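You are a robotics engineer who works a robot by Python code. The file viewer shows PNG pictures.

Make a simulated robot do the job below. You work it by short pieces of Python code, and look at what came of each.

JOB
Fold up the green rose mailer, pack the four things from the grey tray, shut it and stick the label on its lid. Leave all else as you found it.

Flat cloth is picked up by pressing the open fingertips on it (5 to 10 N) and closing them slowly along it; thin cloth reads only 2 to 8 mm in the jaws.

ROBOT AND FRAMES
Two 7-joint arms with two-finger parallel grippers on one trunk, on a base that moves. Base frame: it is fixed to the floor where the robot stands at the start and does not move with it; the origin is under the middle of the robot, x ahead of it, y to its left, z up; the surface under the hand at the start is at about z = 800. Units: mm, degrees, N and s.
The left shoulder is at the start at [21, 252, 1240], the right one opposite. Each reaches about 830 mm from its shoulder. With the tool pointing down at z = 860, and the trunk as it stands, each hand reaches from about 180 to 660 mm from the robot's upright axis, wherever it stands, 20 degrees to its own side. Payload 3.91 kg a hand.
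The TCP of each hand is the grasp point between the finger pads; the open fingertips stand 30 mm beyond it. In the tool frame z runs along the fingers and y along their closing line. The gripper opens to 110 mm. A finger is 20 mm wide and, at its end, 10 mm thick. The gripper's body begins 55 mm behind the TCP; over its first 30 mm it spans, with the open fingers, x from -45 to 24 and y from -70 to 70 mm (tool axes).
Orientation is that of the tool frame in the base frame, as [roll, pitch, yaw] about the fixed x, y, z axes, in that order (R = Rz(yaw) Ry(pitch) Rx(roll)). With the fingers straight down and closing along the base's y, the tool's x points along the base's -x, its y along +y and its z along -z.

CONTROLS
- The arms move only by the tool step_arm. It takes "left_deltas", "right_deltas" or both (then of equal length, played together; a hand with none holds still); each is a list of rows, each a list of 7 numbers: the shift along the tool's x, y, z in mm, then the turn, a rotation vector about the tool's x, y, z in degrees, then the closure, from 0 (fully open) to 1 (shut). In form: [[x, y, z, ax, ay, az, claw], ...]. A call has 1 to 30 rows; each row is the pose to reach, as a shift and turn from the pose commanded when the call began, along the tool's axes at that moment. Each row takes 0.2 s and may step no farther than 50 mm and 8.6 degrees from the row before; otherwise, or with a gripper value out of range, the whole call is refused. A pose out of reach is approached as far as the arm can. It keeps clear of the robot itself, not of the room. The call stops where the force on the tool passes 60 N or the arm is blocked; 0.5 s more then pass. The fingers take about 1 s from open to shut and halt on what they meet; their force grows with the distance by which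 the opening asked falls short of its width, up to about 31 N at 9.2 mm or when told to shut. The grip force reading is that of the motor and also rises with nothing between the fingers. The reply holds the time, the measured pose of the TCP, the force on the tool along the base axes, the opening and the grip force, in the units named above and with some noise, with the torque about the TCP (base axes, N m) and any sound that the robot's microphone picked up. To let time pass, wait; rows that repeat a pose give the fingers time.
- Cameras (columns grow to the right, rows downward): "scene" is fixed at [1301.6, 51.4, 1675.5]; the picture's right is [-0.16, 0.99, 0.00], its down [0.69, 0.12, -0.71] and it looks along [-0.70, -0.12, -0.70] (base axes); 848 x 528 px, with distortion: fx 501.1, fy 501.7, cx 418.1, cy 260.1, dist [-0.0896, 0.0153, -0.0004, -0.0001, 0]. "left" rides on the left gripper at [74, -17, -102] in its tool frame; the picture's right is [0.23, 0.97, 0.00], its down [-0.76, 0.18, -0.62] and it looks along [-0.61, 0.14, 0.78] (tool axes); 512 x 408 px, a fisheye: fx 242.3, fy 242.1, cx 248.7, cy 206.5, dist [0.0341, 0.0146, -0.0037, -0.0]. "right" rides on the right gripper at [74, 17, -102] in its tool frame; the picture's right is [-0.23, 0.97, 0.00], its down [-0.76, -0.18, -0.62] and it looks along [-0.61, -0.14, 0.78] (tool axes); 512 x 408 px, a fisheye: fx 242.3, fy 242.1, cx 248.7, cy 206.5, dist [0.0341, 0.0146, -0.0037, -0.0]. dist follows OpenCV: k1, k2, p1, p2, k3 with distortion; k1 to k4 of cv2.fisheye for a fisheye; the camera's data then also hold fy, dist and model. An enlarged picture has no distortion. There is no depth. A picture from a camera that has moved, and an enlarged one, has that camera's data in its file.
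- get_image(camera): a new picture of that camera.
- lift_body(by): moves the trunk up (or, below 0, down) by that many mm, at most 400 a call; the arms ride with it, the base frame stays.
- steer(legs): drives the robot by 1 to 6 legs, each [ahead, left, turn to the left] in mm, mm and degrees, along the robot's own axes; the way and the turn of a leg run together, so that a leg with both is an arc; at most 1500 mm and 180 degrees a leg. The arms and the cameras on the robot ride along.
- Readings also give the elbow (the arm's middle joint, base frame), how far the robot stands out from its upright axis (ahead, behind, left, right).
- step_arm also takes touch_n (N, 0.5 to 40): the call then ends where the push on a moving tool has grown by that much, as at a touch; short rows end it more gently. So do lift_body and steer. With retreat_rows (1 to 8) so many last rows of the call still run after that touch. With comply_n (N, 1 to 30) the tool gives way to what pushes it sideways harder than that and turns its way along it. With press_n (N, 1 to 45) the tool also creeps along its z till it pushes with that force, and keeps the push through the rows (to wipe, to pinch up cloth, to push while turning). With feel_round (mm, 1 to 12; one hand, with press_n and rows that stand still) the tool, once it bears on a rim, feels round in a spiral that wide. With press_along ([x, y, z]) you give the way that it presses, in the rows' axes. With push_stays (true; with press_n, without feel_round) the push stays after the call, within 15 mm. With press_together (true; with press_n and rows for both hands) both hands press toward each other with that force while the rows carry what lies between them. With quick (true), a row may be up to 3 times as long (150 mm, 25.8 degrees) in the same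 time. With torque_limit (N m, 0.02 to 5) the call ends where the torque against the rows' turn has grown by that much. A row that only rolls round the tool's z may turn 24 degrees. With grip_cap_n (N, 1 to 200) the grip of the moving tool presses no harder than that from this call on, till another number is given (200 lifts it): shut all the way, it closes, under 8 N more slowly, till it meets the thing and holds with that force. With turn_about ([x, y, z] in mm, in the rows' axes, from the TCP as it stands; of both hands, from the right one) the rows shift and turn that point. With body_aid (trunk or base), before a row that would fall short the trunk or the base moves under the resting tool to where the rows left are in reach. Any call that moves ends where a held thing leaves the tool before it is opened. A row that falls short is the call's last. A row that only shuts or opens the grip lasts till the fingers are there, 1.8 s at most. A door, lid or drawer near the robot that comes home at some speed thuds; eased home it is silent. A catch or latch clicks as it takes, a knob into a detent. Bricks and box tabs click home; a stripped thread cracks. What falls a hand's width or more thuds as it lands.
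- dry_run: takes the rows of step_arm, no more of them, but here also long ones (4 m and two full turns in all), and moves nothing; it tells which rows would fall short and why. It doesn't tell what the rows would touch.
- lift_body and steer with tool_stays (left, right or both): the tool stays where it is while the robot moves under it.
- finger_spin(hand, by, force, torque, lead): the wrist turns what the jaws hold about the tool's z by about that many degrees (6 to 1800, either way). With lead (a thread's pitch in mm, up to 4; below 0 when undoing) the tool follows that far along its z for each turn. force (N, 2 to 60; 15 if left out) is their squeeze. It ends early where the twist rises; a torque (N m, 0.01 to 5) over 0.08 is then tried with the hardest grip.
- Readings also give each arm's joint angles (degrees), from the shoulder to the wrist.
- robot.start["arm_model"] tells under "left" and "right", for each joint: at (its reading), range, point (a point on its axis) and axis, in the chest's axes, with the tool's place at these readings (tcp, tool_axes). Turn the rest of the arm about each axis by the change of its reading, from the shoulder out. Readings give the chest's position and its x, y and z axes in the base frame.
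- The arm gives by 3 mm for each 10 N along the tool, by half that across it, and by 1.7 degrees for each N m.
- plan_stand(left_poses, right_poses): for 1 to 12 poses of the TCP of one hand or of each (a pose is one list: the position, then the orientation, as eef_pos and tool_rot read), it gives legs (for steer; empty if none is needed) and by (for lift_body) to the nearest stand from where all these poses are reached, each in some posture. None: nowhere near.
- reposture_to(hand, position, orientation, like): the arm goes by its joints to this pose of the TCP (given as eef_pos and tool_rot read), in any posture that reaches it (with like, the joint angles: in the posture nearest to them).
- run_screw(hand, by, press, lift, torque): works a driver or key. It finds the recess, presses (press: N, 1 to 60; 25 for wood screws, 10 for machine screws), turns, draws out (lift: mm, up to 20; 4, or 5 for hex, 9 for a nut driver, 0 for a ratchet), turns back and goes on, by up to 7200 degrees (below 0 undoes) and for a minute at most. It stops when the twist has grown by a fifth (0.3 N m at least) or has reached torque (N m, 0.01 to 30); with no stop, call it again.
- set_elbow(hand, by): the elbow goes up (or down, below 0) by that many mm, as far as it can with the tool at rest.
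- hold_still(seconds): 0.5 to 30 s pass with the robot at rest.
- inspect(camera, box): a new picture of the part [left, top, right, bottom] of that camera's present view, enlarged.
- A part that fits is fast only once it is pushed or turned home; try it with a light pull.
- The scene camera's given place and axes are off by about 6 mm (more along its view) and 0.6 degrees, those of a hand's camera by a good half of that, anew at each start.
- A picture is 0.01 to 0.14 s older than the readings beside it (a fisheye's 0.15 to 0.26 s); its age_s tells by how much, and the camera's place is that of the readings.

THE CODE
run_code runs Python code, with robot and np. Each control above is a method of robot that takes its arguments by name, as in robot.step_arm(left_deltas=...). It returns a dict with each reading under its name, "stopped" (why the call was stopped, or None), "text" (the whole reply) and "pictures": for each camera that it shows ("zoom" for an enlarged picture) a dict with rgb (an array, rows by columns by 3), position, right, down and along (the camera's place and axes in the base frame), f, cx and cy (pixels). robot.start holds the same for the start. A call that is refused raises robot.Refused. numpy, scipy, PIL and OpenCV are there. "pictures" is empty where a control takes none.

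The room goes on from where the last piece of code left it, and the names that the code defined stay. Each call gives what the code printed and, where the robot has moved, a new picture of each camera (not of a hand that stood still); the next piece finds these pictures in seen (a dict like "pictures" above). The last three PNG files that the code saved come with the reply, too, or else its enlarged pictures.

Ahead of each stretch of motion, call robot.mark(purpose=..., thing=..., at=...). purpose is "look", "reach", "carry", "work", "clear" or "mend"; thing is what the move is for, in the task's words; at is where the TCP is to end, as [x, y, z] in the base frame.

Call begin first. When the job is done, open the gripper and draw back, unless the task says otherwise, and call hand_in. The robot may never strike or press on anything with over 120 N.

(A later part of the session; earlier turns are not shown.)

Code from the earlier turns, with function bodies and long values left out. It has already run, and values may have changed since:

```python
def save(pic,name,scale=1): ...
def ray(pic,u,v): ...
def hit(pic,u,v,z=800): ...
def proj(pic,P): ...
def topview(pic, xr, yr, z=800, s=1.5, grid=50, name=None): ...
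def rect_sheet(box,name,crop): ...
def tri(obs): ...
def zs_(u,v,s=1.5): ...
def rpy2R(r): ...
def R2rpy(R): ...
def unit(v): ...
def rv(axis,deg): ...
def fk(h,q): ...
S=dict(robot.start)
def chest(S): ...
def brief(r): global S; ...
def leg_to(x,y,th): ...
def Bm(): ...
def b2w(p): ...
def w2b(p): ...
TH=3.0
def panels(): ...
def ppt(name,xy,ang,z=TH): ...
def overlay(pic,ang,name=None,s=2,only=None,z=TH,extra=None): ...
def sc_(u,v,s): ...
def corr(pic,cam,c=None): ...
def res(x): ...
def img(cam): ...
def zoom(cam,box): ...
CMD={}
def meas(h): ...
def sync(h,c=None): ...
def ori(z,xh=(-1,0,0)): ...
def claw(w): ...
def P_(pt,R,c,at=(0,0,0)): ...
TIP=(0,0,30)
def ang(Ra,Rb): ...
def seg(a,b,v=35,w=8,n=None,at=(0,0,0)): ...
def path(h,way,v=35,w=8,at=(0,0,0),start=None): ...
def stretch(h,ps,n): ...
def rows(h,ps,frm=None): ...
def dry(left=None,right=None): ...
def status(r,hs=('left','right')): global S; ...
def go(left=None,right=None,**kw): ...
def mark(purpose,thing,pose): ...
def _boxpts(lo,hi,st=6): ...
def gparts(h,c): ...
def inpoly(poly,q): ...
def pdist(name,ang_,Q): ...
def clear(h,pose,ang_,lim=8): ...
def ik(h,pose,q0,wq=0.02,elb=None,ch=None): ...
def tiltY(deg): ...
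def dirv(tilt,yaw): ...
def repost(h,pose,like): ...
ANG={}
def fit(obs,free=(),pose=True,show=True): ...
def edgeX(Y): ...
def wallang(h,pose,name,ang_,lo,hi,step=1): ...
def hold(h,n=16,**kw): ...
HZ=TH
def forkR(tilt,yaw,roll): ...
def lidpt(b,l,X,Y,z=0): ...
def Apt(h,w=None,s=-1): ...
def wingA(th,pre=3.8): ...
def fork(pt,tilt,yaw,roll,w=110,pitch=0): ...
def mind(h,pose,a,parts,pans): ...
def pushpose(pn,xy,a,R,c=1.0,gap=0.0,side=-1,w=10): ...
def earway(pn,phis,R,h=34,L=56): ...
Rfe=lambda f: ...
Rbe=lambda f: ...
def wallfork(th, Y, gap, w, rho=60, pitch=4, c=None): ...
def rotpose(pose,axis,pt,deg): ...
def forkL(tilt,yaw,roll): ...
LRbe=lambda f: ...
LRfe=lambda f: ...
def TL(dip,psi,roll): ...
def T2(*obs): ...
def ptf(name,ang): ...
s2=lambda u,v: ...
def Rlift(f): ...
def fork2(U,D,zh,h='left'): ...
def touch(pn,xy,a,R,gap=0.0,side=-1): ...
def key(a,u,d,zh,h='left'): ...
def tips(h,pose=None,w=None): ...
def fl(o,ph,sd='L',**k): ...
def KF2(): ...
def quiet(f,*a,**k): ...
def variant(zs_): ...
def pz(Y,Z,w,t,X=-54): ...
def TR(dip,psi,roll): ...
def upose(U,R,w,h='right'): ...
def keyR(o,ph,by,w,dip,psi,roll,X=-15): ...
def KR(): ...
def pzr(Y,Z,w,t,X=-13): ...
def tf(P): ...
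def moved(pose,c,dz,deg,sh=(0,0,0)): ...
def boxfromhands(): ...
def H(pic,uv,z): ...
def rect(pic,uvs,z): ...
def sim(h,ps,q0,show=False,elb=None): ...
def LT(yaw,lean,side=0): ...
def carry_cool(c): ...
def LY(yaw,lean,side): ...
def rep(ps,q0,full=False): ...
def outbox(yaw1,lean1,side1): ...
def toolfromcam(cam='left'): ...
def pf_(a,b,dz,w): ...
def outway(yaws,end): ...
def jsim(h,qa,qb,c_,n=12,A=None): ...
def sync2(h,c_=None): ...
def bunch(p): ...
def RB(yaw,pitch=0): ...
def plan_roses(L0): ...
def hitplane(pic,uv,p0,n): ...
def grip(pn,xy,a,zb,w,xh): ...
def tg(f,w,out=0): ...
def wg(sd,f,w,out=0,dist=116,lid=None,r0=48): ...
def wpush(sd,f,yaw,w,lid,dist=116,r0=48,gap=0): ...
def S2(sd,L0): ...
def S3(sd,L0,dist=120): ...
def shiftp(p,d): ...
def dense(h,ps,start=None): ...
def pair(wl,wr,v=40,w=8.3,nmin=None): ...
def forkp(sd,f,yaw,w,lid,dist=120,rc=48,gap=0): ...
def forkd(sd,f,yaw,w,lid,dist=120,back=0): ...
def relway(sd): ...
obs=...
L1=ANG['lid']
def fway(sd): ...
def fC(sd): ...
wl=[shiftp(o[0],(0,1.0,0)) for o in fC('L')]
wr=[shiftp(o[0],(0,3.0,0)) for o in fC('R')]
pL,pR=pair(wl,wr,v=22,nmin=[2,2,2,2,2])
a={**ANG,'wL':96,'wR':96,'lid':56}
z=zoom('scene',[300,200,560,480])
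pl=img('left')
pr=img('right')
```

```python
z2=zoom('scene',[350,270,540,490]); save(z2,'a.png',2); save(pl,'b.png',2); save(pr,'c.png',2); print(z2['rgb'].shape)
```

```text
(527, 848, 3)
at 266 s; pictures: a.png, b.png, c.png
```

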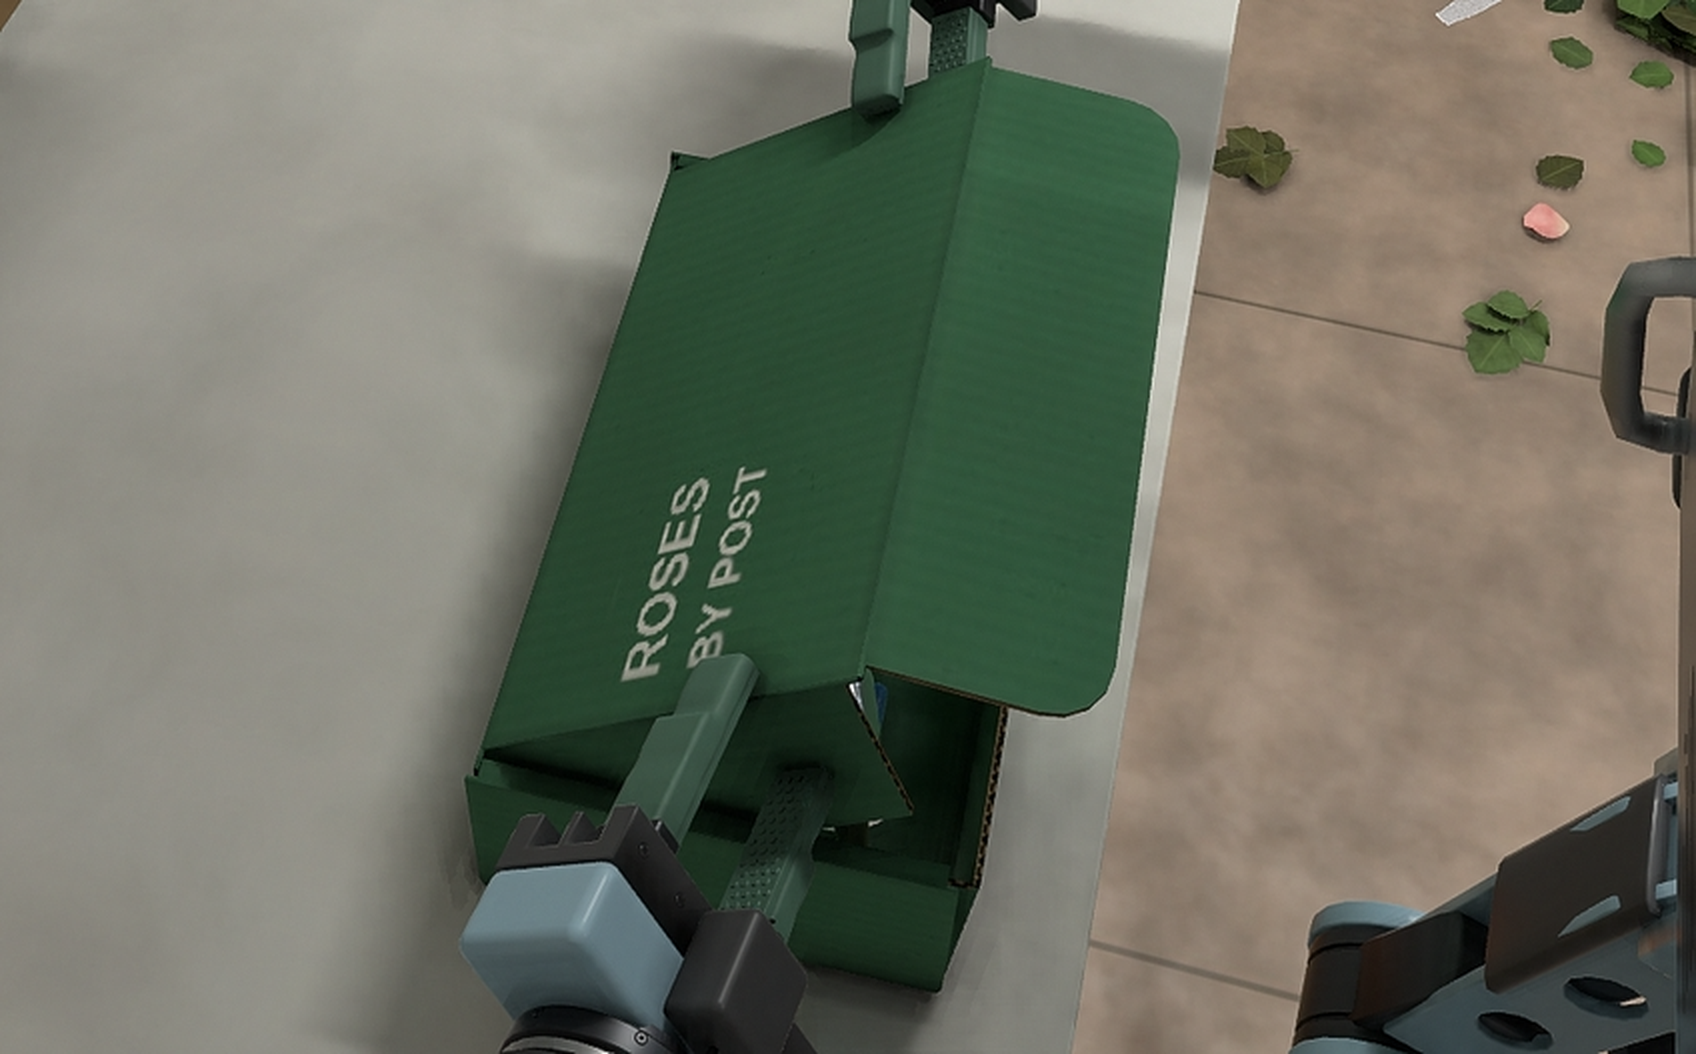

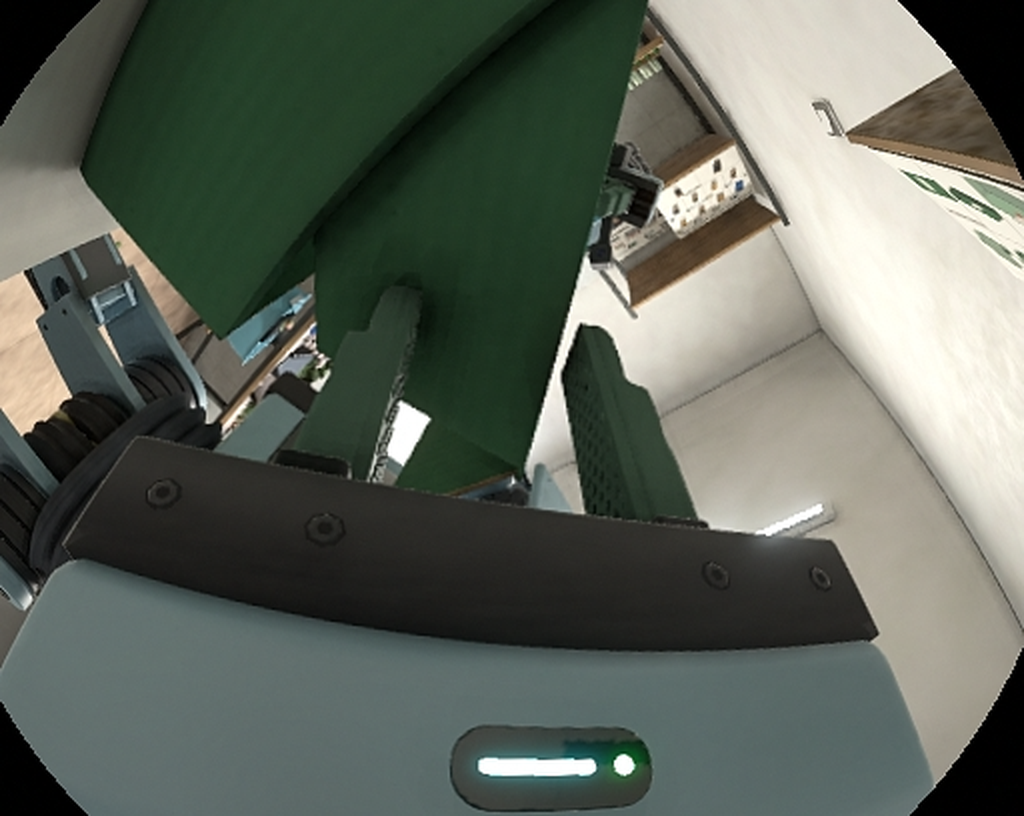

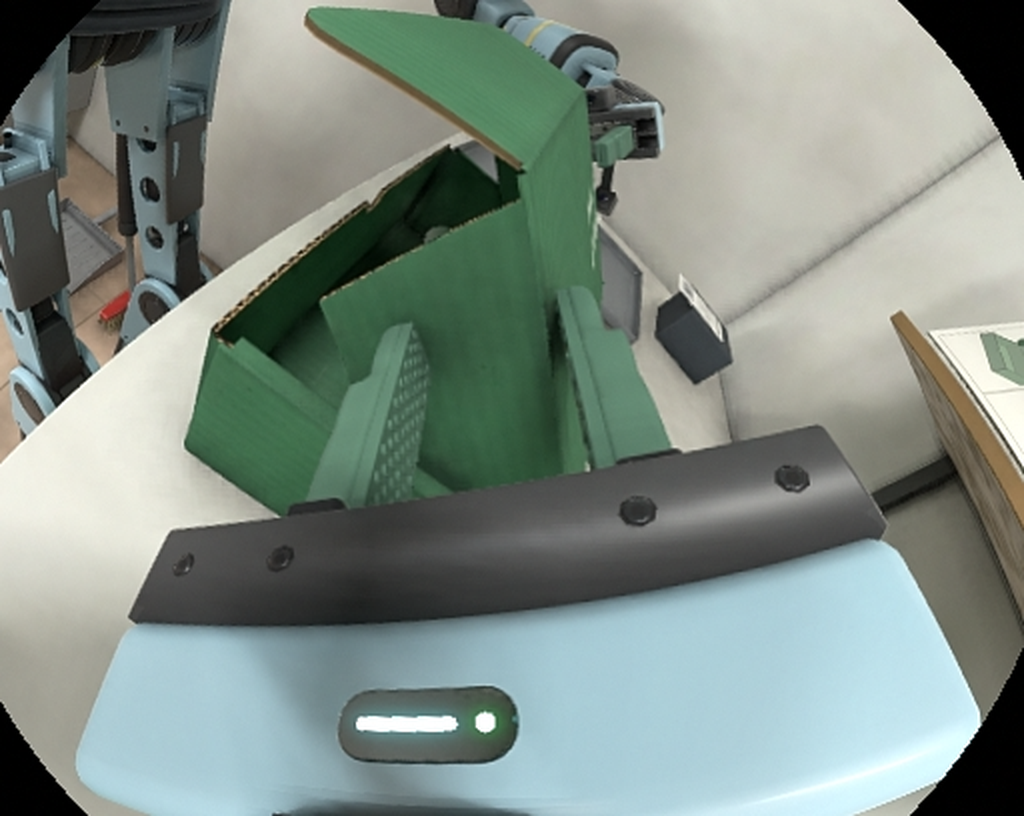

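```python
ANG.update(wL=93,wR=96,lid=55,tuck=42)
obs=[(z2,'front',(-171,144.5),s2(978,886),1.5),(z2,'oL',(-87.7,146.5),s2(938,993),0),(z2,'oL',(87.7,233),s2(467,777),0),(z2,'oR',(87.7,-233),s2(671,153),0),
(z2,'lid',(342,137.5),s2(864,679),0),(z2,'lid',(342,-137.5),s2(989,59),0),(z2,'wL',(308.8,211.4),s2(912,807),1.5),(z2,'tuck',(400,131),s2(1065,715),1.5),(z2,'tuck',(400,-131),s2(1128,100),0),(z2,'tuck',(421.5,109),s2(1115,668),0),
(pr,'front',(-171,-144.5),s2(216,330),1.5),(pr,'front',(-171,144.5),s2(452,150),1.5),(pr,'oR',(-87.7,-146.5),s2(185,445),0),(pr,'wR',(308.8,-211.4),s2(322,298),1.5),(pr,'lid',(342,-137.5),s2(524,169),0)]
fit(obs,free=('lid','wL','wR','tuck','front'))
print(ANG)
overlay(z2,ANG,'a.png',s=2,only=['lid','wL','wR','tuck','oL','oR','front','back'],z=0)
print('hinge',ppt('lid',(173.9,0),ANG,0),ppt('back',(173.9,0),ANG,0),ppt('back',(88,0),ANG,0),'front top',ppt('front',(-171.85,0),ANG,0),ppt('front',(-171.85,0),ANG,3),HZ,TH)
def E(e): return 180-ANG['back']-e
RS=ori((0.36,-0.50,-0.79),(1,0.3,0))
def stick(e,f,r=48,y=10,gap=0,R=None):
    a={**ANG,'lid':E(e),'tuck':f,'wL':90,'wR':90}
    return pushpose('tuck',(343.7+r,y),a,RS if R is None else R,gap=gap),a
KT=[(36.5,42),(36.5,55),(36.5,70),(36.5,85),(36,97),(34,106),(29,106),(24,105),(20,103)]
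o2=sim('left',path('left',[stick(36.5,42,gap=40)[0]],v=25,w=6),S['left_joint angles'])
o3=sim('left',[stick(*k)[0] for k in KT],o2[-1][0])
print(np.round(RS,2),'turn',ang(CMD['left'][1],Bm()@RS))
for k,(q,e) in zip(KT,o3):
    p,a=stick(*k); print(k,np.round(w2b(p[0]+30*p[1][:,2])),'tucktip',np.round(ppt('tuck',(423.6,0),a,0),1),np.round(q).astype(int),np.round(e).astype(int),clear('left',p,a,14))
d=dry(left=[stick(36.5,42,gap=40)[0]]+[stick(*k)[0] for k in KT])
```

```text
shift [-1.69  0.63] dyaw 0.88 {'lid': np.float64(54.8), 'wL': np.float64(93.1), 'wR': np.float64(98.9), 'tuck': np.float64(41.6), 'front': np.float64(88.8)} res mm [2.23 3.96 1.97 2.49 2.12 0.82 2.13 5.81 3.42 3.13 2.22 5.65 1.94 4.18 2.35]
{'front': np.float64(88.8222245616603), 'feR': 90, 'feL': 90, 'wR': np.float64(98.94280527995534), 'back': np.float64(88.41130354552527), 'lid': np.float64(54.81971594070162), 'pitch': 0, 'beR': 90, 'beL': 90, 'roll': 0, 'dz': 0, 'oL': 90, 'oR': 90, 'sL': 90, 'iL': 90, 'sR': 90, 'iR': 90, 'wL': np.float64(93.13401298292091), 'tuck': np.float64(41.636097671912836)}
hinge [91.6   0.   91.82] [92.83  0.   89.35] [90.45  0.    3.48] front top [-92.17   0.    87.34] [-89.17   0.    87.4 ] 3.0 3.0
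[[ 0.9   0.23  0.36]
 [ 0.4  -0.77 -0.5 ]
 [ 0.16  0.59 -0.79]] turn 60.203461139304295
(36.5, 42) [-95.  10. 195.] tucktip [-126.5    0.   185.8] [  48   11  -69  141   22 -105  -65] [-116  356  179] ['f+-tuck 6', 'f--tuck 0']
(36.5, 55) [-95.  10. 184.] tucktip [-123.4    0.   167.9] [  47   12  -70  141   21 -103  -66] [-120  364  176] ['f+-tuck 5', 'f--tuck 0']
(36.5, 70) [-92.  10. 173.] tucktip [-115.     0.   148.8] [  46   14  -71  140   20 -100  -66] [-125  372  174] ['f+-tuck 4', 'f--tuck 0']
(36.5, 85) [-87.  10. 162.] tucktip [-101.9    0.   132.6] [ 46  15 -71 138  19 -97 -67] [-128  380  173] ['f+-tuck 2', 'f--tuck 0']
(36, 97) [-80.  10. 153.] tucktip [-88.9   0.  120.8] [ 45  16 -71 137  19 -95 -68] [-130  386  172] ['f+-tuck 1', 'f--tuck 0']
(34, 106) [-77.  10. 142.] tucktip [-78.5   0.  109.3] [ 45  17 -72 136  18 -93 -68] [-133  392  171] ['f+-tuck 0', 'f--tuck 0']
(29, 106) [-82.  10. 128.] tucktip [-79.6   0.   94.6] [ 43  18 -73 135  16 -91 -68] [-141  397  167] ['f+-tuck 0', 'f--tuck 1']
(24, 105) [-86.  10. 113.] tucktip [-80.8   0.   80. ] [ 42  19 -75 134  14 -88 -68] [-149  402  164] ['f+-tuck 0', 'f--tuck 1']
(20, 103) [-89.  10. 101.] tucktip [-82.5   0.   68.6] [ 41  19 -76 133  13 -86 -68] [-155  406  161] ['f+-front 13', 'f+-tuck 0', 'f--front 8', 'f--tuck 2']
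DRY: every row is in reach
at 266 s; pictures: scene, a.png
```

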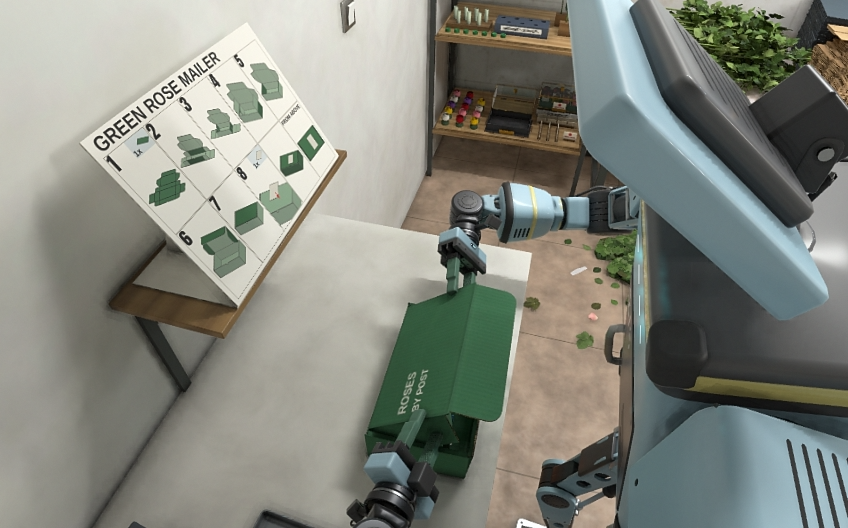

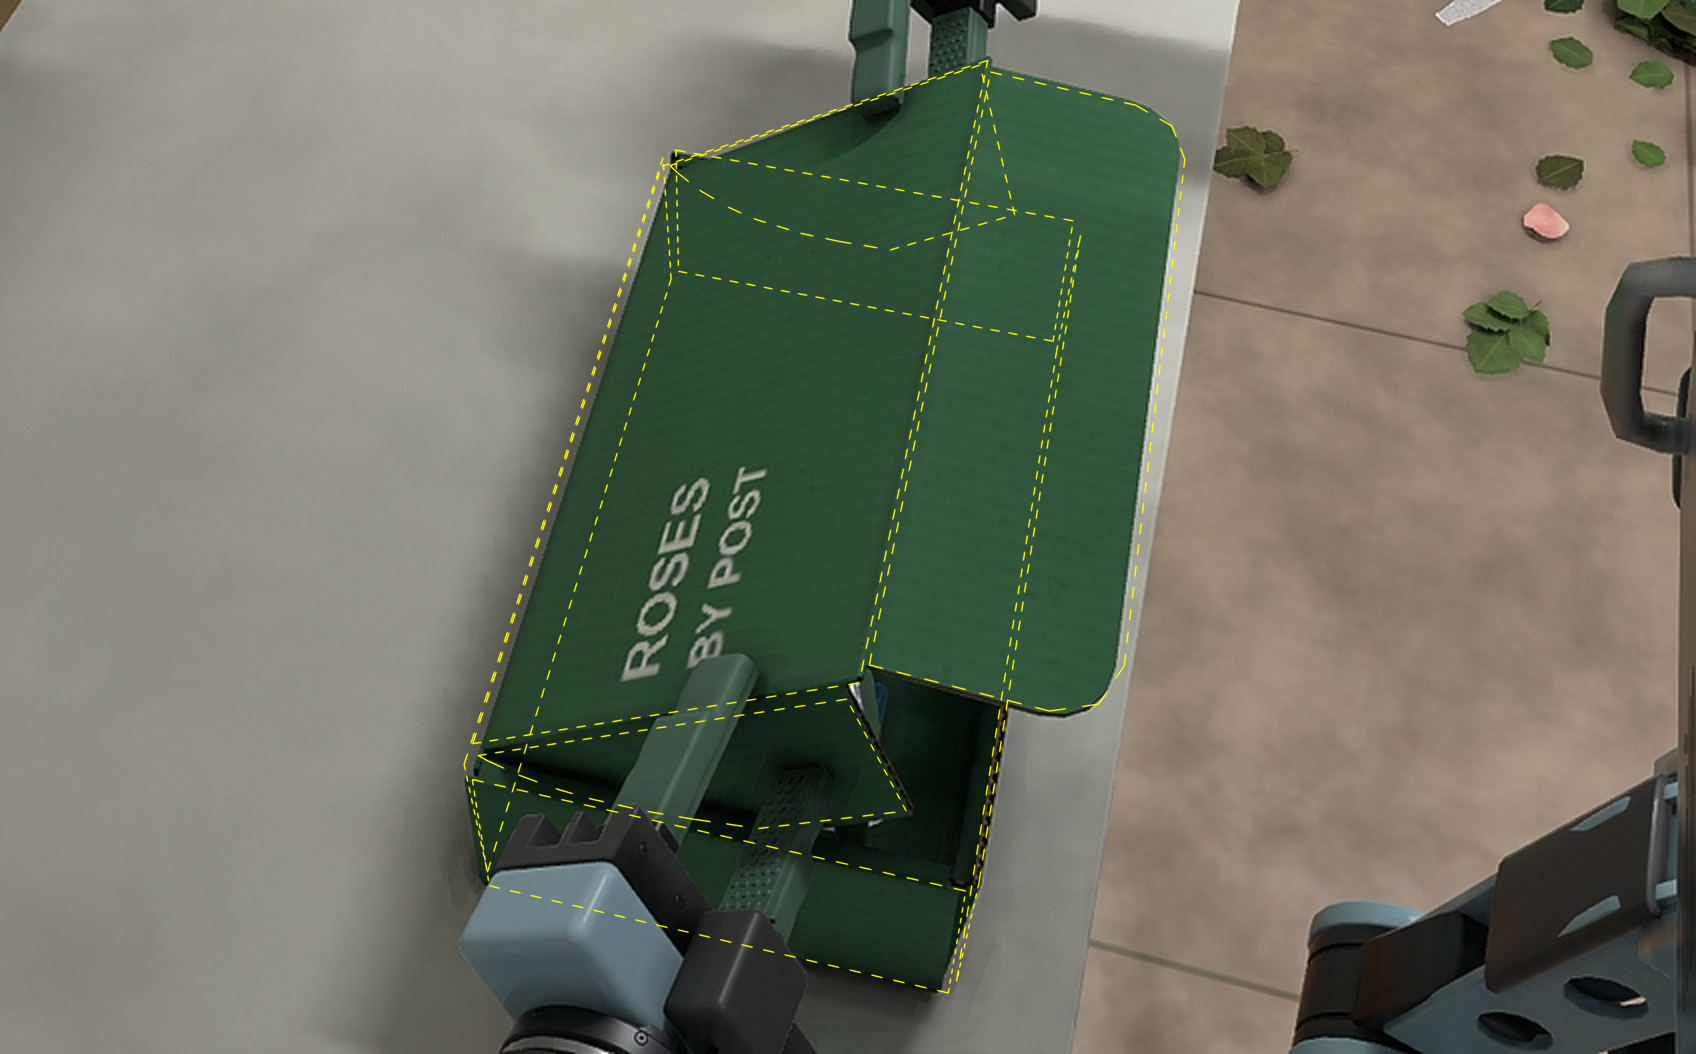

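```python
def RSf(f):
    s=np.clip((f-42)/62,0,1); zz=unit(np.array([0.05,-0.76,-0.65])*(1-s)+np.array([0.42,-0.72,-0.55])*s)
    xh=np.array([1,0.2,-0.25])*(1-s)+np.array([1,0.3,0.1])*s
    return ori(zz,xh)
YS=-20
def stk(e,f,r=48,gap=0): return stick(e,f,r,YS,gap,RSf(f))
e0=180-ANG['back']-ANG['lid']
c=CMD['left']
w1=(c[0]-32*c[1][:,2]+Bm()@np.array([0,0,3.]),c[1],claw(44))
pe=stk(e0,42,gap=14)[0]
Rm=seg(w1,pe,n=2)[0][1]
w2=P_((-45,165,205),Bm().T@seg(w1,pe,n=3)[0][1],claw(25),TIP)
w3=P_((-80,95,235),Bm().T@seg(w1,pe,n=3)[1][1],claw(5),TIP)
w4=stk(e0,42,gap=1)[0]
pL=path('left',[w1+(16,),w2,w3,pe,w4+(7,)],v=32,w=7,at=TIP)
o2=sim('left',pL,S['left_joint angles']); a0={**ANG,'wL':90}
for p,(q,e) in zip(pL,o2): print(np.round(w2b(p[0]+30*p[1][:,2])),np.round(q).astype(int),np.round(e).astype(int),clear('left',p,a0,14))
o3=sim('left',[stk(*k)[0] for k in KT],o2[-1][0])
for k,(q,e) in zip(KT,o3):
    p,a=stk(*k); print(k,np.round(w2b(p[0]+30*p[1][:,2])),np.round(q).astype(int),np.round(e).astype(int),clear('left',p,a,14))
d=dry(left=pL+[stk(*k)[0] for k in KT])
print(gparts('left',1.0).keys())
```

```text
[-12. 144. 148.] [  20   35  -23  108  111  -68 -130] [-247  512  168] ['f+-lid 3', 'f+-wL 6', 'f--wL 7']
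[-11. 154. 151.] [  19   36  -22  108  112  -69 -130] [-248  517  172] ['f+-lid 13', 'f+-wL 13']
[ -9. 164. 154.] [  19   37  -21  108  113  -69 -131] [-249  523  175] []
[-21. 165. 171.] [  18   40  -21  115  110  -67 -126] [-252  537  185] []
[-33. 165. 188.] [  18   43  -20  121  107  -65 -121] [-253  551  197] []
[-45. 165. 205.] [  19   46  -20  127  103  -63 -116] [-251  563  209] []
[-57. 142. 215.] [  22   46  -24  132   95  -62 -107] [-237  558  208] []
[-68. 118. 225.] [ 27  43 -29 137  86 -63 -97] [-217  546  205] []
[-80.  95. 235.] [ 32  40 -34 141  76 -67 -88] [-194  525  199] []
[-84.  66. 230.] [ 36  34 -40 141  68 -71 -82] [-175  495  188] []
[-88.  38. 224.] [ 39  28 -45 140  60 -74 -78] [-159  461  179] []
[-92.   9. 219.] [ 41  22 -51 139  52 -78 -75] [-145  427  173] []
[-96. -20. 213.] [ 43  17 -56 136  46 -81 -73] [-134  392  171] ['f--tuck 14']
[-96. -20. 207.] [ 43  17 -56 135  46 -80 -73] [-138  395  169] ['f--tuck 7']
[-95. -20. 201.] [ 42  18 -56 135  45 -79 -74] [-141  398  167] ['f+-tuck 8', 'f--tuck 1', 'body-tuck 13']
(36.5, 42) [-96. -20. 199.] [ 42  18 -56 135  45 -79 -74] [-142  399  167] ['f+-tuck 7', 'f--tuck 0', 'body-tuck 12']
(36.5, 55) [-97. -20. 188.] [ 39  19 -59 136  37 -77 -75] [-156  404  160] ['f+-tuck 6', 'f--tuck 0', 'body-tuck 13']
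(36.5, 70) [-94. -20. 176.] [ 36  19 -62 137  27 -75 -76] [-171  410  153] ['f+-tuck 5', 'f--tuck 0']
(36.5, 85) [-89. -20. 164.] [ 34  20 -65 137  17 -72 -76] [-186  414  147] ['f+-tuck 4', 'f--tuck 0']
(36, 97) [-82. -20. 154.] [ 32  21 -67 136   9 -69 -77] [-197  416  142] ['f+-tuck 3', 'f--tuck 0']
(34, 106) [-78. -20. 143.] [ 30  21 -68 134   5 -67 -77] [-205  419  140] ['f+-tuck 2', 'f--tuck 0', 'cam-lid 11', 'cam-tuck 11']
(29, 106) [-82. -20. 128.] [ 29  22 -69 133   3 -64 -77] [-214  424  138] ['f+-tuck 1', 'f--tuck 0', 'cam-lid 7', 'cam-tuck 8']
(24, 105) [-85. -20. 113.] [ 27  22 -70 131   1 -61 -77] [-222  428  136] ['f+-tuck 0', 'f--tuck 0', 'cam-lid 5', 'cam-tuck 7']
(20, 103) [-87. -20. 101.] [ 27  23 -70 130   1 -59 -77] [-227  431  136] ['f+-front 13', 'f+-tuck 0', 'f--front 5', 'f--tuck 0', 'cam-lid 3', 'cam-tuck 5']
DRY: every row is in reach
dict_keys(['f+', 'f-', 'body', 'side', 'cam', 'wrist'])
at 266 s; pictures: scene
```

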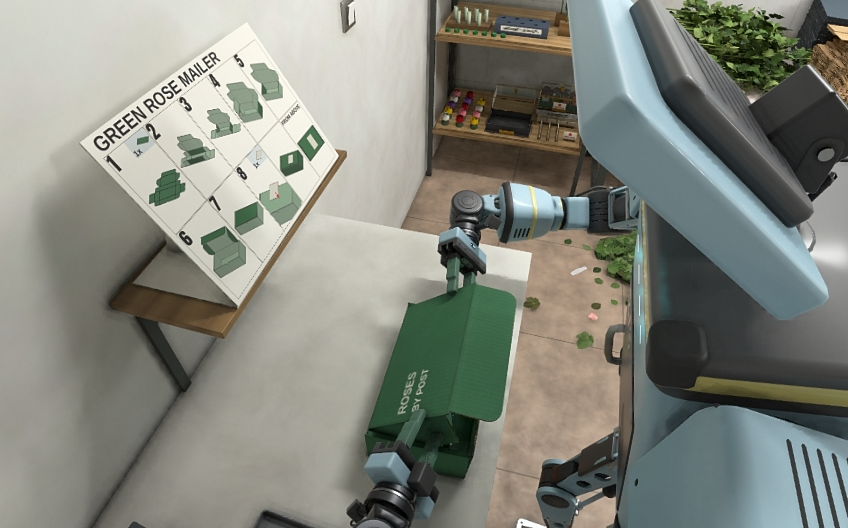

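```python
def RSf(f):
    s=np.clip((f-42)/62,0,1); zz=unit(np.array([0.08,-0.70,-0.71])*(1-s)+np.array([0.44,-0.60,-0.67])*s)
    xh=np.array([1,0.2,-0.15])*(1-s)+np.array([1,0.25,0.3])*s
    return ori(zz,xh)
pe=stk(e0,42,gap=14)[0]; w4=stk(e0,42,gap=1)[0]
sg=seg(w1,pe,n=10)
w2=P_((-35,165,200),Bm().T@sg[2][1],claw(28),TIP)
w3=P_((-68,100,228),Bm().T@sg[5][1],claw(8),TIP)
pL=path('left',[w1+(16,),w2,w3,pe,w4+(7,)],v=32,w=7,at=TIP)
o2=sim('left',pL,S['left_joint angles']); a0={**ANG,'wL':90}
for p,(q,e) in zip(pL,o2): print(np.round(w2b(p[0]+30*p[1][:,2])),np.round(q).astype(int),np.round(e).astype(int),clear('left',p,a0,18))
o3=sim('left',[stk(*k)[0] for k in KT],o2[-1][0])
for k,(q,e) in zip(KT,o3):
    p,a=stk(*k); print(k,np.round(w2b(p[0]+30*p[1][:,2])),np.round(q).astype(int),np.round(e).astype(int),clear('left',p,a,20))
d=dry(left=pL+[stk(*k)[0] for k in KT])
# backstop
RB=ori((-0.05,0.12,-0.99),(-1,0,0))
def bstop(x,zt_=58,w=70): return P_((x,YS,zt_),RB,claw(w),TIP)
c=CMD['right']; r1=(c[0]-32*c[1][:,2]+Bm()@np.array([0,0,3.]),c[1],claw(46))
eb=bstop(122,75); sg=seg(r1,eb,n=10)
r2=P_((45,-165,175),Bm().T@sg[3][1],claw(55),TIP); r3=P_((115,-90,140),Bm().T@sg[7][1],claw(65),TIP)
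pR=path('right',[r1+(16,),r2,r3,eb,bstop(104)+(10,)],v=32,w=7.5,at=TIP)
o2=sim('right',pR,S['right_joint angles']); a0={**ANG,'wR':90,'lid':E(42)}
for p,(q,e) in zip(pR,o2): print(np.round(w2b(p[0]+30*p[1][:,2])),np.round(q).astype(int),np.round(e).astype(int),clear('right',p,a0,20))
d=dry(right=pR)
```

```text
[-12. 144. 148.] [  20   35  -23  108  111  -68 -130] [-247  512  168] ['f+-lid 3', 'f+-wL 6', 'f--wL 7']
[-11. 154. 151.] [  19   36  -22  108  112  -69 -130] [-248  517  172] ['f+-lid 13', 'f+-wL 13', 'f--wL 18']
[ -9. 164. 154.] [  19   37  -21  108  113  -69 -131] [-249  523  175] []
[-22. 165. 177.] [  19   42  -21  117  108  -66 -124] [-249  542  190] []
[-35. 165. 200.] [  21   46  -21  125  103  -65 -117] [-244  559  207] []
[-46. 143. 209.] [  24   45  -25  130   95  -63 -109] [-230  555  207] ['f--lid 11', 'f--tuck 17', 'f--wL 11']
[-57. 122. 219.] [  28   43  -29  135   87  -64 -100] [-212  544  206] ['f--lid 13', 'f--tuck 8']
[-68. 100. 228.] [ 33  40 -34 139  78 -68 -91] [-191  527  202] []
[-74.  76. 225.] [ 37  35 -39 140  70 -71 -86] [-173  502  194] []
[-79.  52. 222.] [ 40  30 -44 140  62 -75 -81] [-156  474  187] []
[-85.  28. 219.] [ 42  25 -49 139  56 -79 -78] [-141  443  182] ['f--tuck 17']
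[-91.   4. 215.] [ 45  20 -54 138  50 -83 -75] [-128  412  180] ['f--tuck 15']
[-96. -20. 212.] [ 47  15 -58 136  44 -87 -72] [-117  379  181] ['f--tuck 14']
[-96. -20. 206.] [ 47  15 -59 135  44 -86 -73] [-120  382  179] ['f+-tuck 14', 'f--tuck 7']
[-95. -20. 199.] [ 46  16 -59 135  43 -85 -74] [-124  386  177] ['f+-tuck 7', 'f--tuck 1']
(36.5, 42) [-96. -20. 198.] [ 46  16 -59 135  43 -84 -74] [-125  386  176] ['f+-tuck 7', 'f--tuck 0']
(36.5, 55) [-96. -20. 187.] [ 45  16 -63 136  35 -84 -74] [-130  389  173] ['f+-tuck 6', 'f--tuck 0']
(36.5, 70) [-94. -20. 175.] [ 44  17 -68 137  26 -84 -75] [-136  390  169] ['f+-tuck 5', 'f--tuck 0']
(36.5, 85) [-88. -20. 163.] [ 44  17 -72 136  17 -84 -76] [-139  391  167] ['f+-tuck 4', 'f--tuck 0']
(36, 97) [-82. -20. 153.] [ 43  17 -75 135  11 -83 -77] [-142  390  165] ['f+-tuck 3', 'f--tuck 0']
(34, 106) [-78. -20. 143.] [ 43  17 -77 134   6 -82 -77] [-145  392  163] ['f+-tuck 2', 'f--tuck 0']
(29, 106) [-82. -20. 128.] [ 41  18 -78 133   4 -80 -77] [-153  397  160] ['f+-tuck 2', 'f--tuck 0']
(24, 105) [-85. -20. 113.] [ 40  19 -79 131   2 -78 -77] [-160  402  157] ['f+-tuck 1', 'f--front 16', 'f--tuck 0']
(20, 103) [-88. -20. 101.] [ 39  19 -80 130   1 -76 -76] [-166  406  155] ['f+-front 12', 'f+-tuck 1', 'f--front 5', 'f--tuck 0']
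DRY: every row is in reach
[ -17. -140.  148.] [ 23  44 -18  94 124 -85  38] [-296 -398  205] ['f+-lid 0', 'f+-wR 0', 'f--wR 4']
[ -15. -151.  151.] [ 23  45 -18  93 125 -86  38] [-296 -402  208] ['f+-lid 6', 'f+-wR 4', 'f--wR 14']
[ -14. -161.  154.] [ 24  45 -17  92 126 -88  37] [-296 -405  212] ['f+-lid 17', 'f+-wR 15']
[  -2. -162.  158.] [ 28  46 -19  92 122 -88  39] [-278 -408  221] ['f+-lid 18', 'f+-wR 17']
[   9. -163.  163.] [ 33  46 -22  92 118 -90  40] [-261 -409  229] []
[  21. -164.  167.] [ 38  46 -24  92 114 -91  42] [-243 -409  238] []
[  33. -164.  171.] [ 43  46 -27  92 110 -93  43] [-226 -408  247] []
[  45. -165.  175.] [ 47  45 -29  92 105 -95  43] [-208 -405  256] []
[  59. -150.  168.] [ 51  42 -33  92  99 -96  44] [-188 -393  258] []
[  73. -135.  161.] [ 55  39 -37  91  94 -96  45] [-168 -379  261] []
[  87. -120.  154.] [ 59  36 -41  90  88 -97  46] [-149 -364  265] []
[ 101. -105.  147.] [ 62  33 -45  89  82 -98  46] [-130 -347  270] []
[115. -90. 140.] [ 65  29 -49  87  77 -98  46] [-113 -328  276] []
[117. -73. 124.] [ 66  27 -52  86  73 -98  47] [-106 -314  273] []
[119. -55. 108.] [ 66  24 -55  85  69 -97  48] [ -99 -298  270] ['f--back 16', 'f--lid 16']
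[120. -37.  91.] [ 66  21 -58  83  65 -96  49] [ -93 -280  267] ['f--back 16', 'f--lid 18']
[122. -20.  75.] [ 67  17 -62  81  61 -95  49] [ -87 -261  265] ['f+-back 19', 'f--back 20']
[116. -20.  69.] [ 66  18 -62  82  60 -95  50] [ -91 -263  261] ['f+-back 14', 'f+-lid 15', 'f--back 14', 'f--lid 15']
[110. -20.  64.] [ 65  18 -62  84  60 -95  51] [ -94 -266  257] ['f+-back 8', 'f+-lid 9', 'f--back 8', 'f--lid 10', 'cam-lid 20']
[104. -20.  58.] [ 64  19 -62  85  60 -94  51] [ -98 -268  253] ['f+-back 2', 'f+-lid 4', 'f--back 2', 'f--lid 4', 'cam-lid 11']
DRY: every row is in reach
at 266 s; pictures: scene
```

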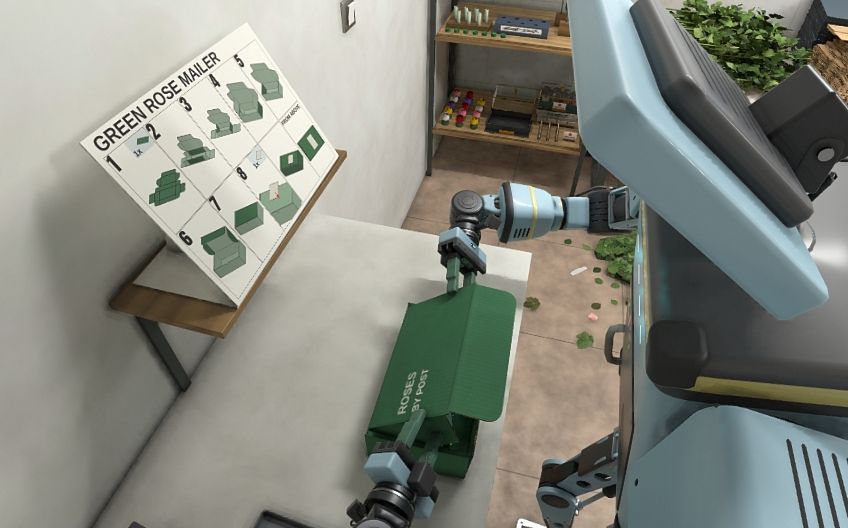

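```python
w2=P_((-33,168,208),Bm().T@sg[2][1],claw(28),TIP) if False else None
sgl=seg(w1,pe,n=10)
w2=P_((-33,168,208),Bm().T@sgl[2][1],claw(28),TIP)
w3=P_((-66,100,236),Bm().T@sgl[5][1],claw(8),TIP)
pL=path('left',[w1+(16,),w2,w3,pe,w4+(7,)],v=32,w=7,at=TIP)
rf=forkd('R',89,-21,42,ANG['lid']+0.8,dist=120); print(rf[2],rf[3])
pR=seg(CMD['right'],rf[0],n=3,at=TIP); pR=pR+[pR[-1]]*(len(pL)-3)
print([np.round(t) for t in tips('right',CMD['right'])],[np.round(t) for t in tips('right',rf[0])])
print(min([clear('left',p,{**ANG,'wL':90},12) for p in pL[3:-3]],key=lambda v:-len(v)))
d=dry(left=pL,right=pR)
if 'every row' in d['text']:
    mark('reach','tuck flap of the mailer lid',w4)
    r=go(left=pL,right=pR)
    ANG.update(wL=90,wR=90)
    z2=zoom('scene',[350,270,540,490]); overlay(z2,ANG,'a.png',s=2,only=['lid','wL','tuck','oL','oR','front'],z=0)
    pl=img('left'); pr=img('right'); overlay(pl,ANG,'b.png',only=['lid','tuck'],z=0); overlay(pr,ANG,'c.png',only=['lid','wR','tuck','oR','front'],z=0)
```

```text
(np.float64(11.431442399226171), np.float64(4.463005567581919e-14)) 36.25575896370375
[array([  -3., -125.,  166.]), array([ -33., -136.,  125.])] [array([  -3., -125.,  166.]), array([ -31., -144.,  127.])]
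[]
DRY: every row is in reach
t=270.5 stopped: None {"left joints allow a turn about the tool's z of": [240.0, -100.0], "right joints allow a turn about the tool's z of": [140.0, -220.0], 'stops so far': 3}
   left tcp(box) [-99.27   1.01 221.8 ] tip [-97.03 -19.98 200.48] F(box) [ 0.28  0.32 -0.2 ] w 0.0 g 10.8 dev [-1.69  0.01  1.15] 0.3 q [ 47.  16. -60. 135.  44. -84. -72.]
   right tcp(box) [  -9.9  -162.33  158.4 ] tip [ -16.08 -134.26  149.82] F(box) [0.58 0.35 1.6 ] w 42.2 g 1.2 dev [ 0.85 -0.03  3.24] 0.4 q [ 29.  44. -23.  94. 120. -88.  42.]
at 271 s; pictures: scene, right, left, a.png, b.png, c.png
```

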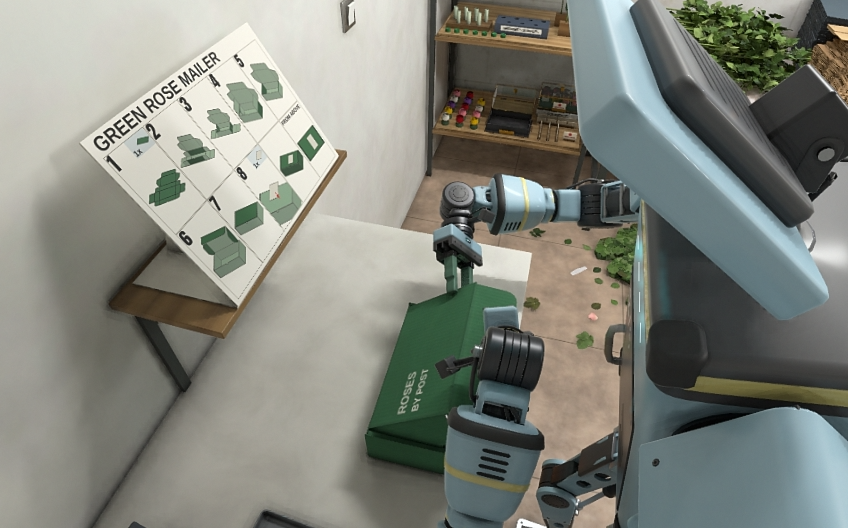

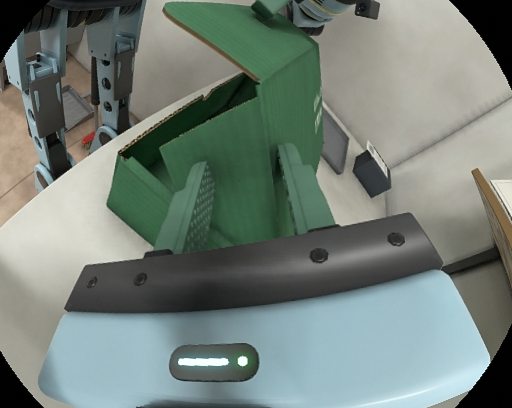

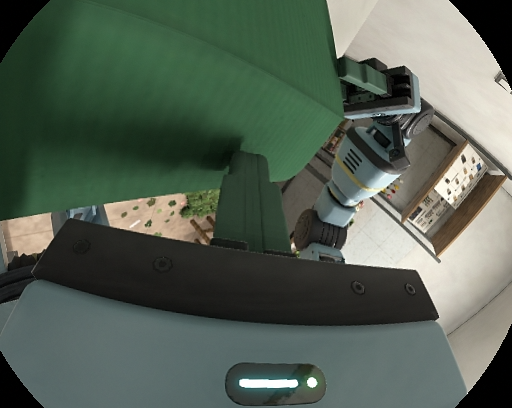

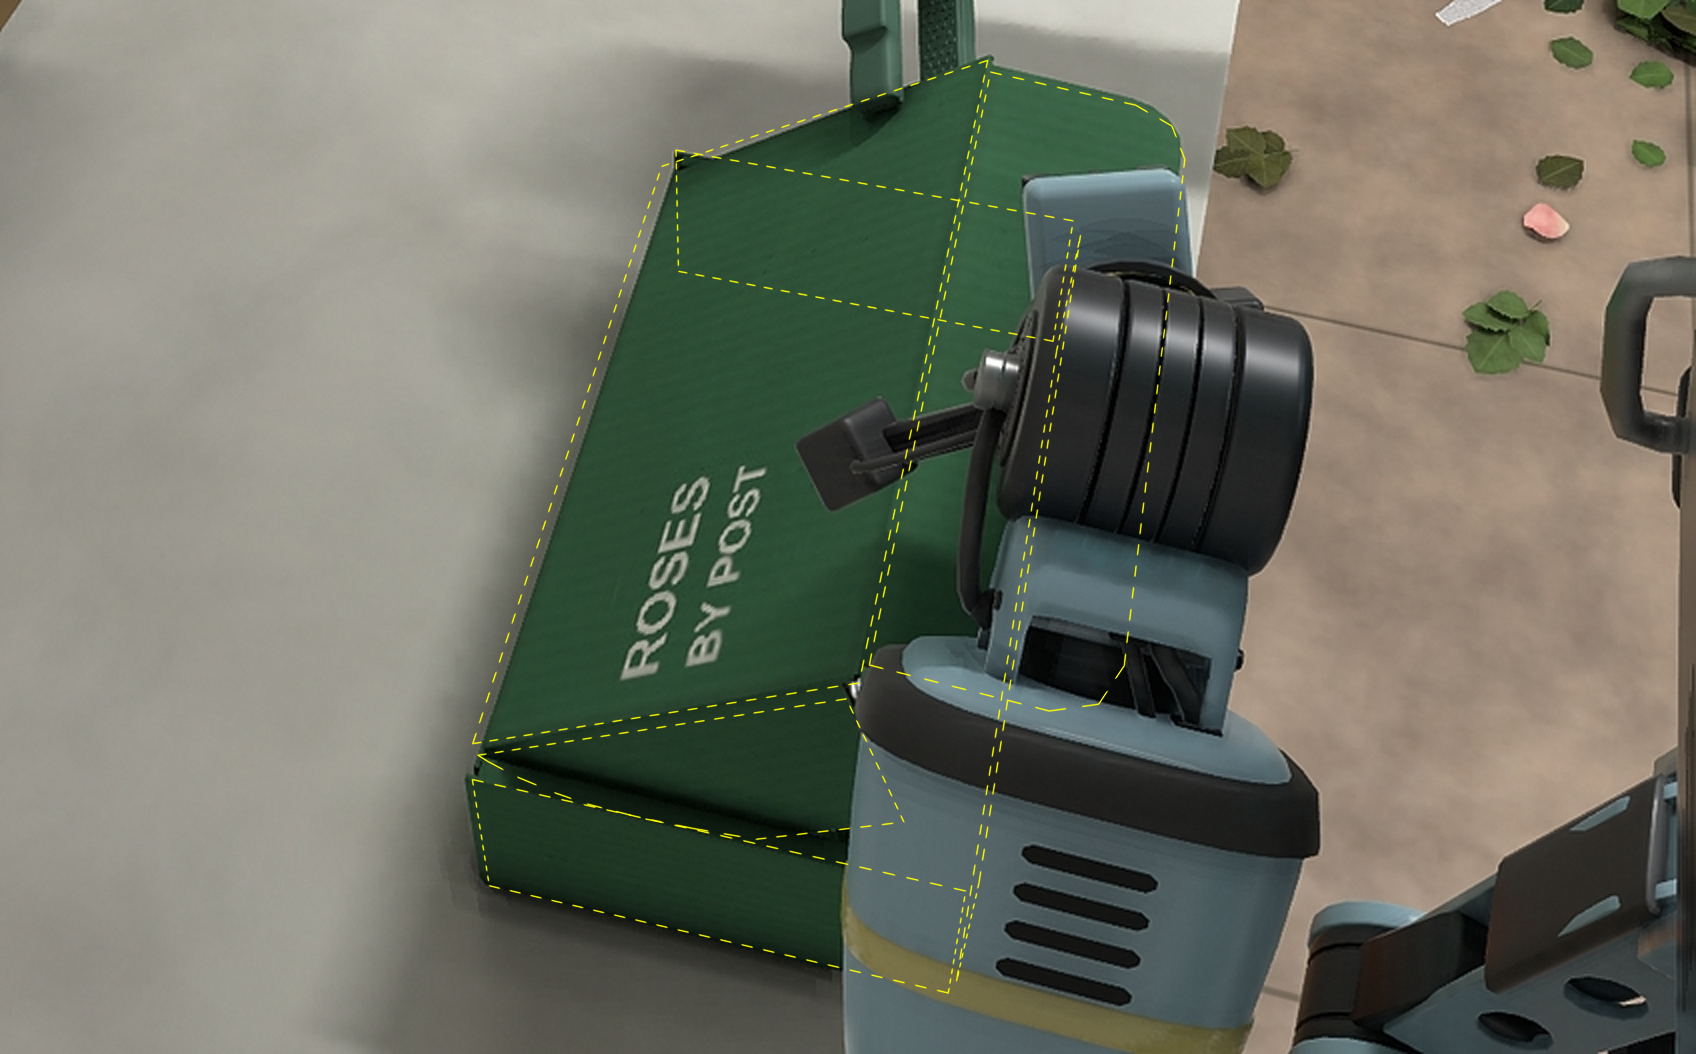

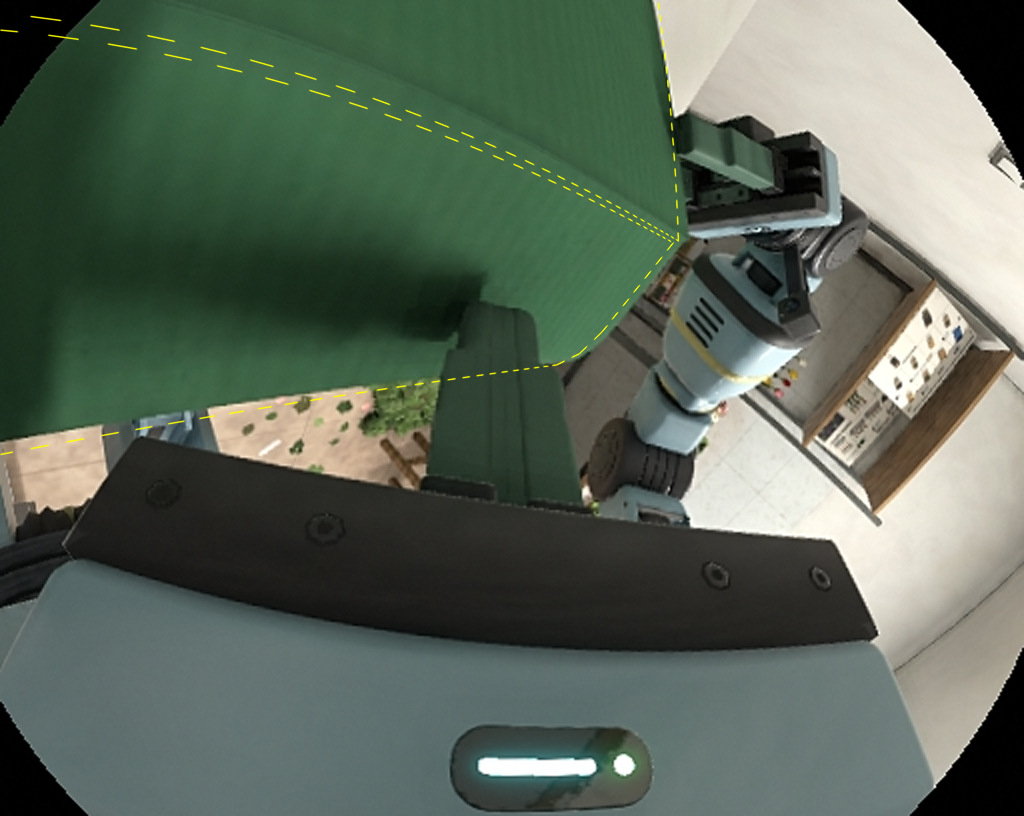

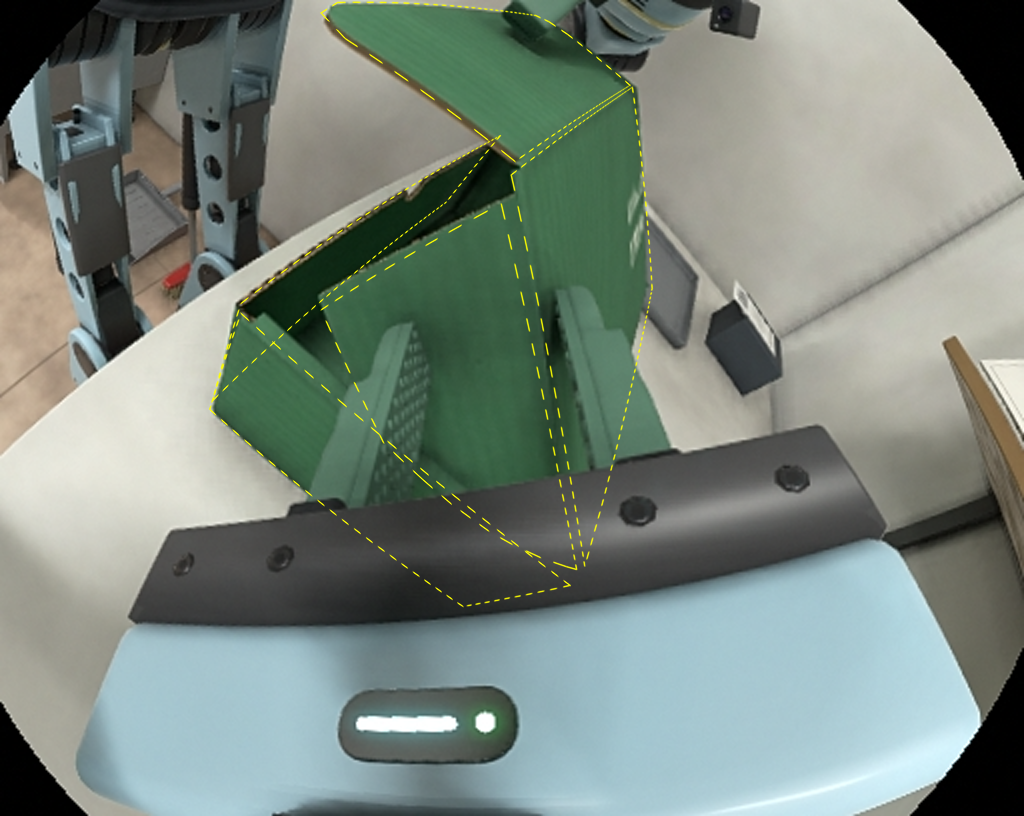

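```python
RB=ori((-0.06,0.10,-0.99),(-1,0,0))
c=CMD['right']; r1=(c[0]-30*c[1][:,2]+Bm()@np.array([2,0,3.]),c[1],claw(48))
eb=bstop(120,80); sg=seg(r1,eb,n=10)
r2=P_((50,-168,178),Bm().T@sg[3][1],claw(55),TIP); r3=P_((118,-90,142),Bm().T@sg[7][1],claw(65),TIP)
pR=path('right',[r1+(16,),r2,r3,eb,bstop(102.5,66)+(8,)],v=34,w=8,at=TIP)
a0={**ANG,'lid':E(40)}
print(len(pR),[c_ for p in pR[2:] for c_ in clear('right',p,a0,12)])
d=dry(right=pR)
if 'every row' in d['text']:
    mark('reach','back wall of the mailer, to steady it',pR[-1])
    r=go(right=pR)
    z2=zoom('scene',[350,270,540,490]); overlay(z2,ANG,'a.png',s=2,only=['lid','wL','tuck','oL','oR','front','back'],z=0)
    pl=img('left'); pr=img('right'); overlay(pl,ANG,'b.png',only=['lid','tuck'],z=0); overlay(pr,ANG,'c.png',only=['lid','back'],z=0)
    print(np.array(S['left_contact_force'])@Bm())
```

```text
16 ['f+-back 12', 'f--back 12', 'f+-back 6', 'f+-lid 8', 'f--back 6', 'f--lid 8', 'f+-back 0', 'f+-lid 2', 'f--back 0', 'f--lid 3']
DRY: every row is in reach
t=274.3 stopped: None {"right joints allow a turn about the tool's z of": [140.0, -230.0], 'stops so far': 3}
   right tcp(box) [105.3  -24.72  98.  ] tip [103.57 -21.74  68.2 ] F(box) [ 0.53 -0.36  0.4 ] w 70.2 g 0.0 dev [ 1.   -1.71  2.21] 0.2 q [ 66.  19. -63.  85.  61. -96.  52.]
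[ 0.42 -0.27  1.  ]
at 274 s; pictures: scene, right, a.png, b.png, c.png
```

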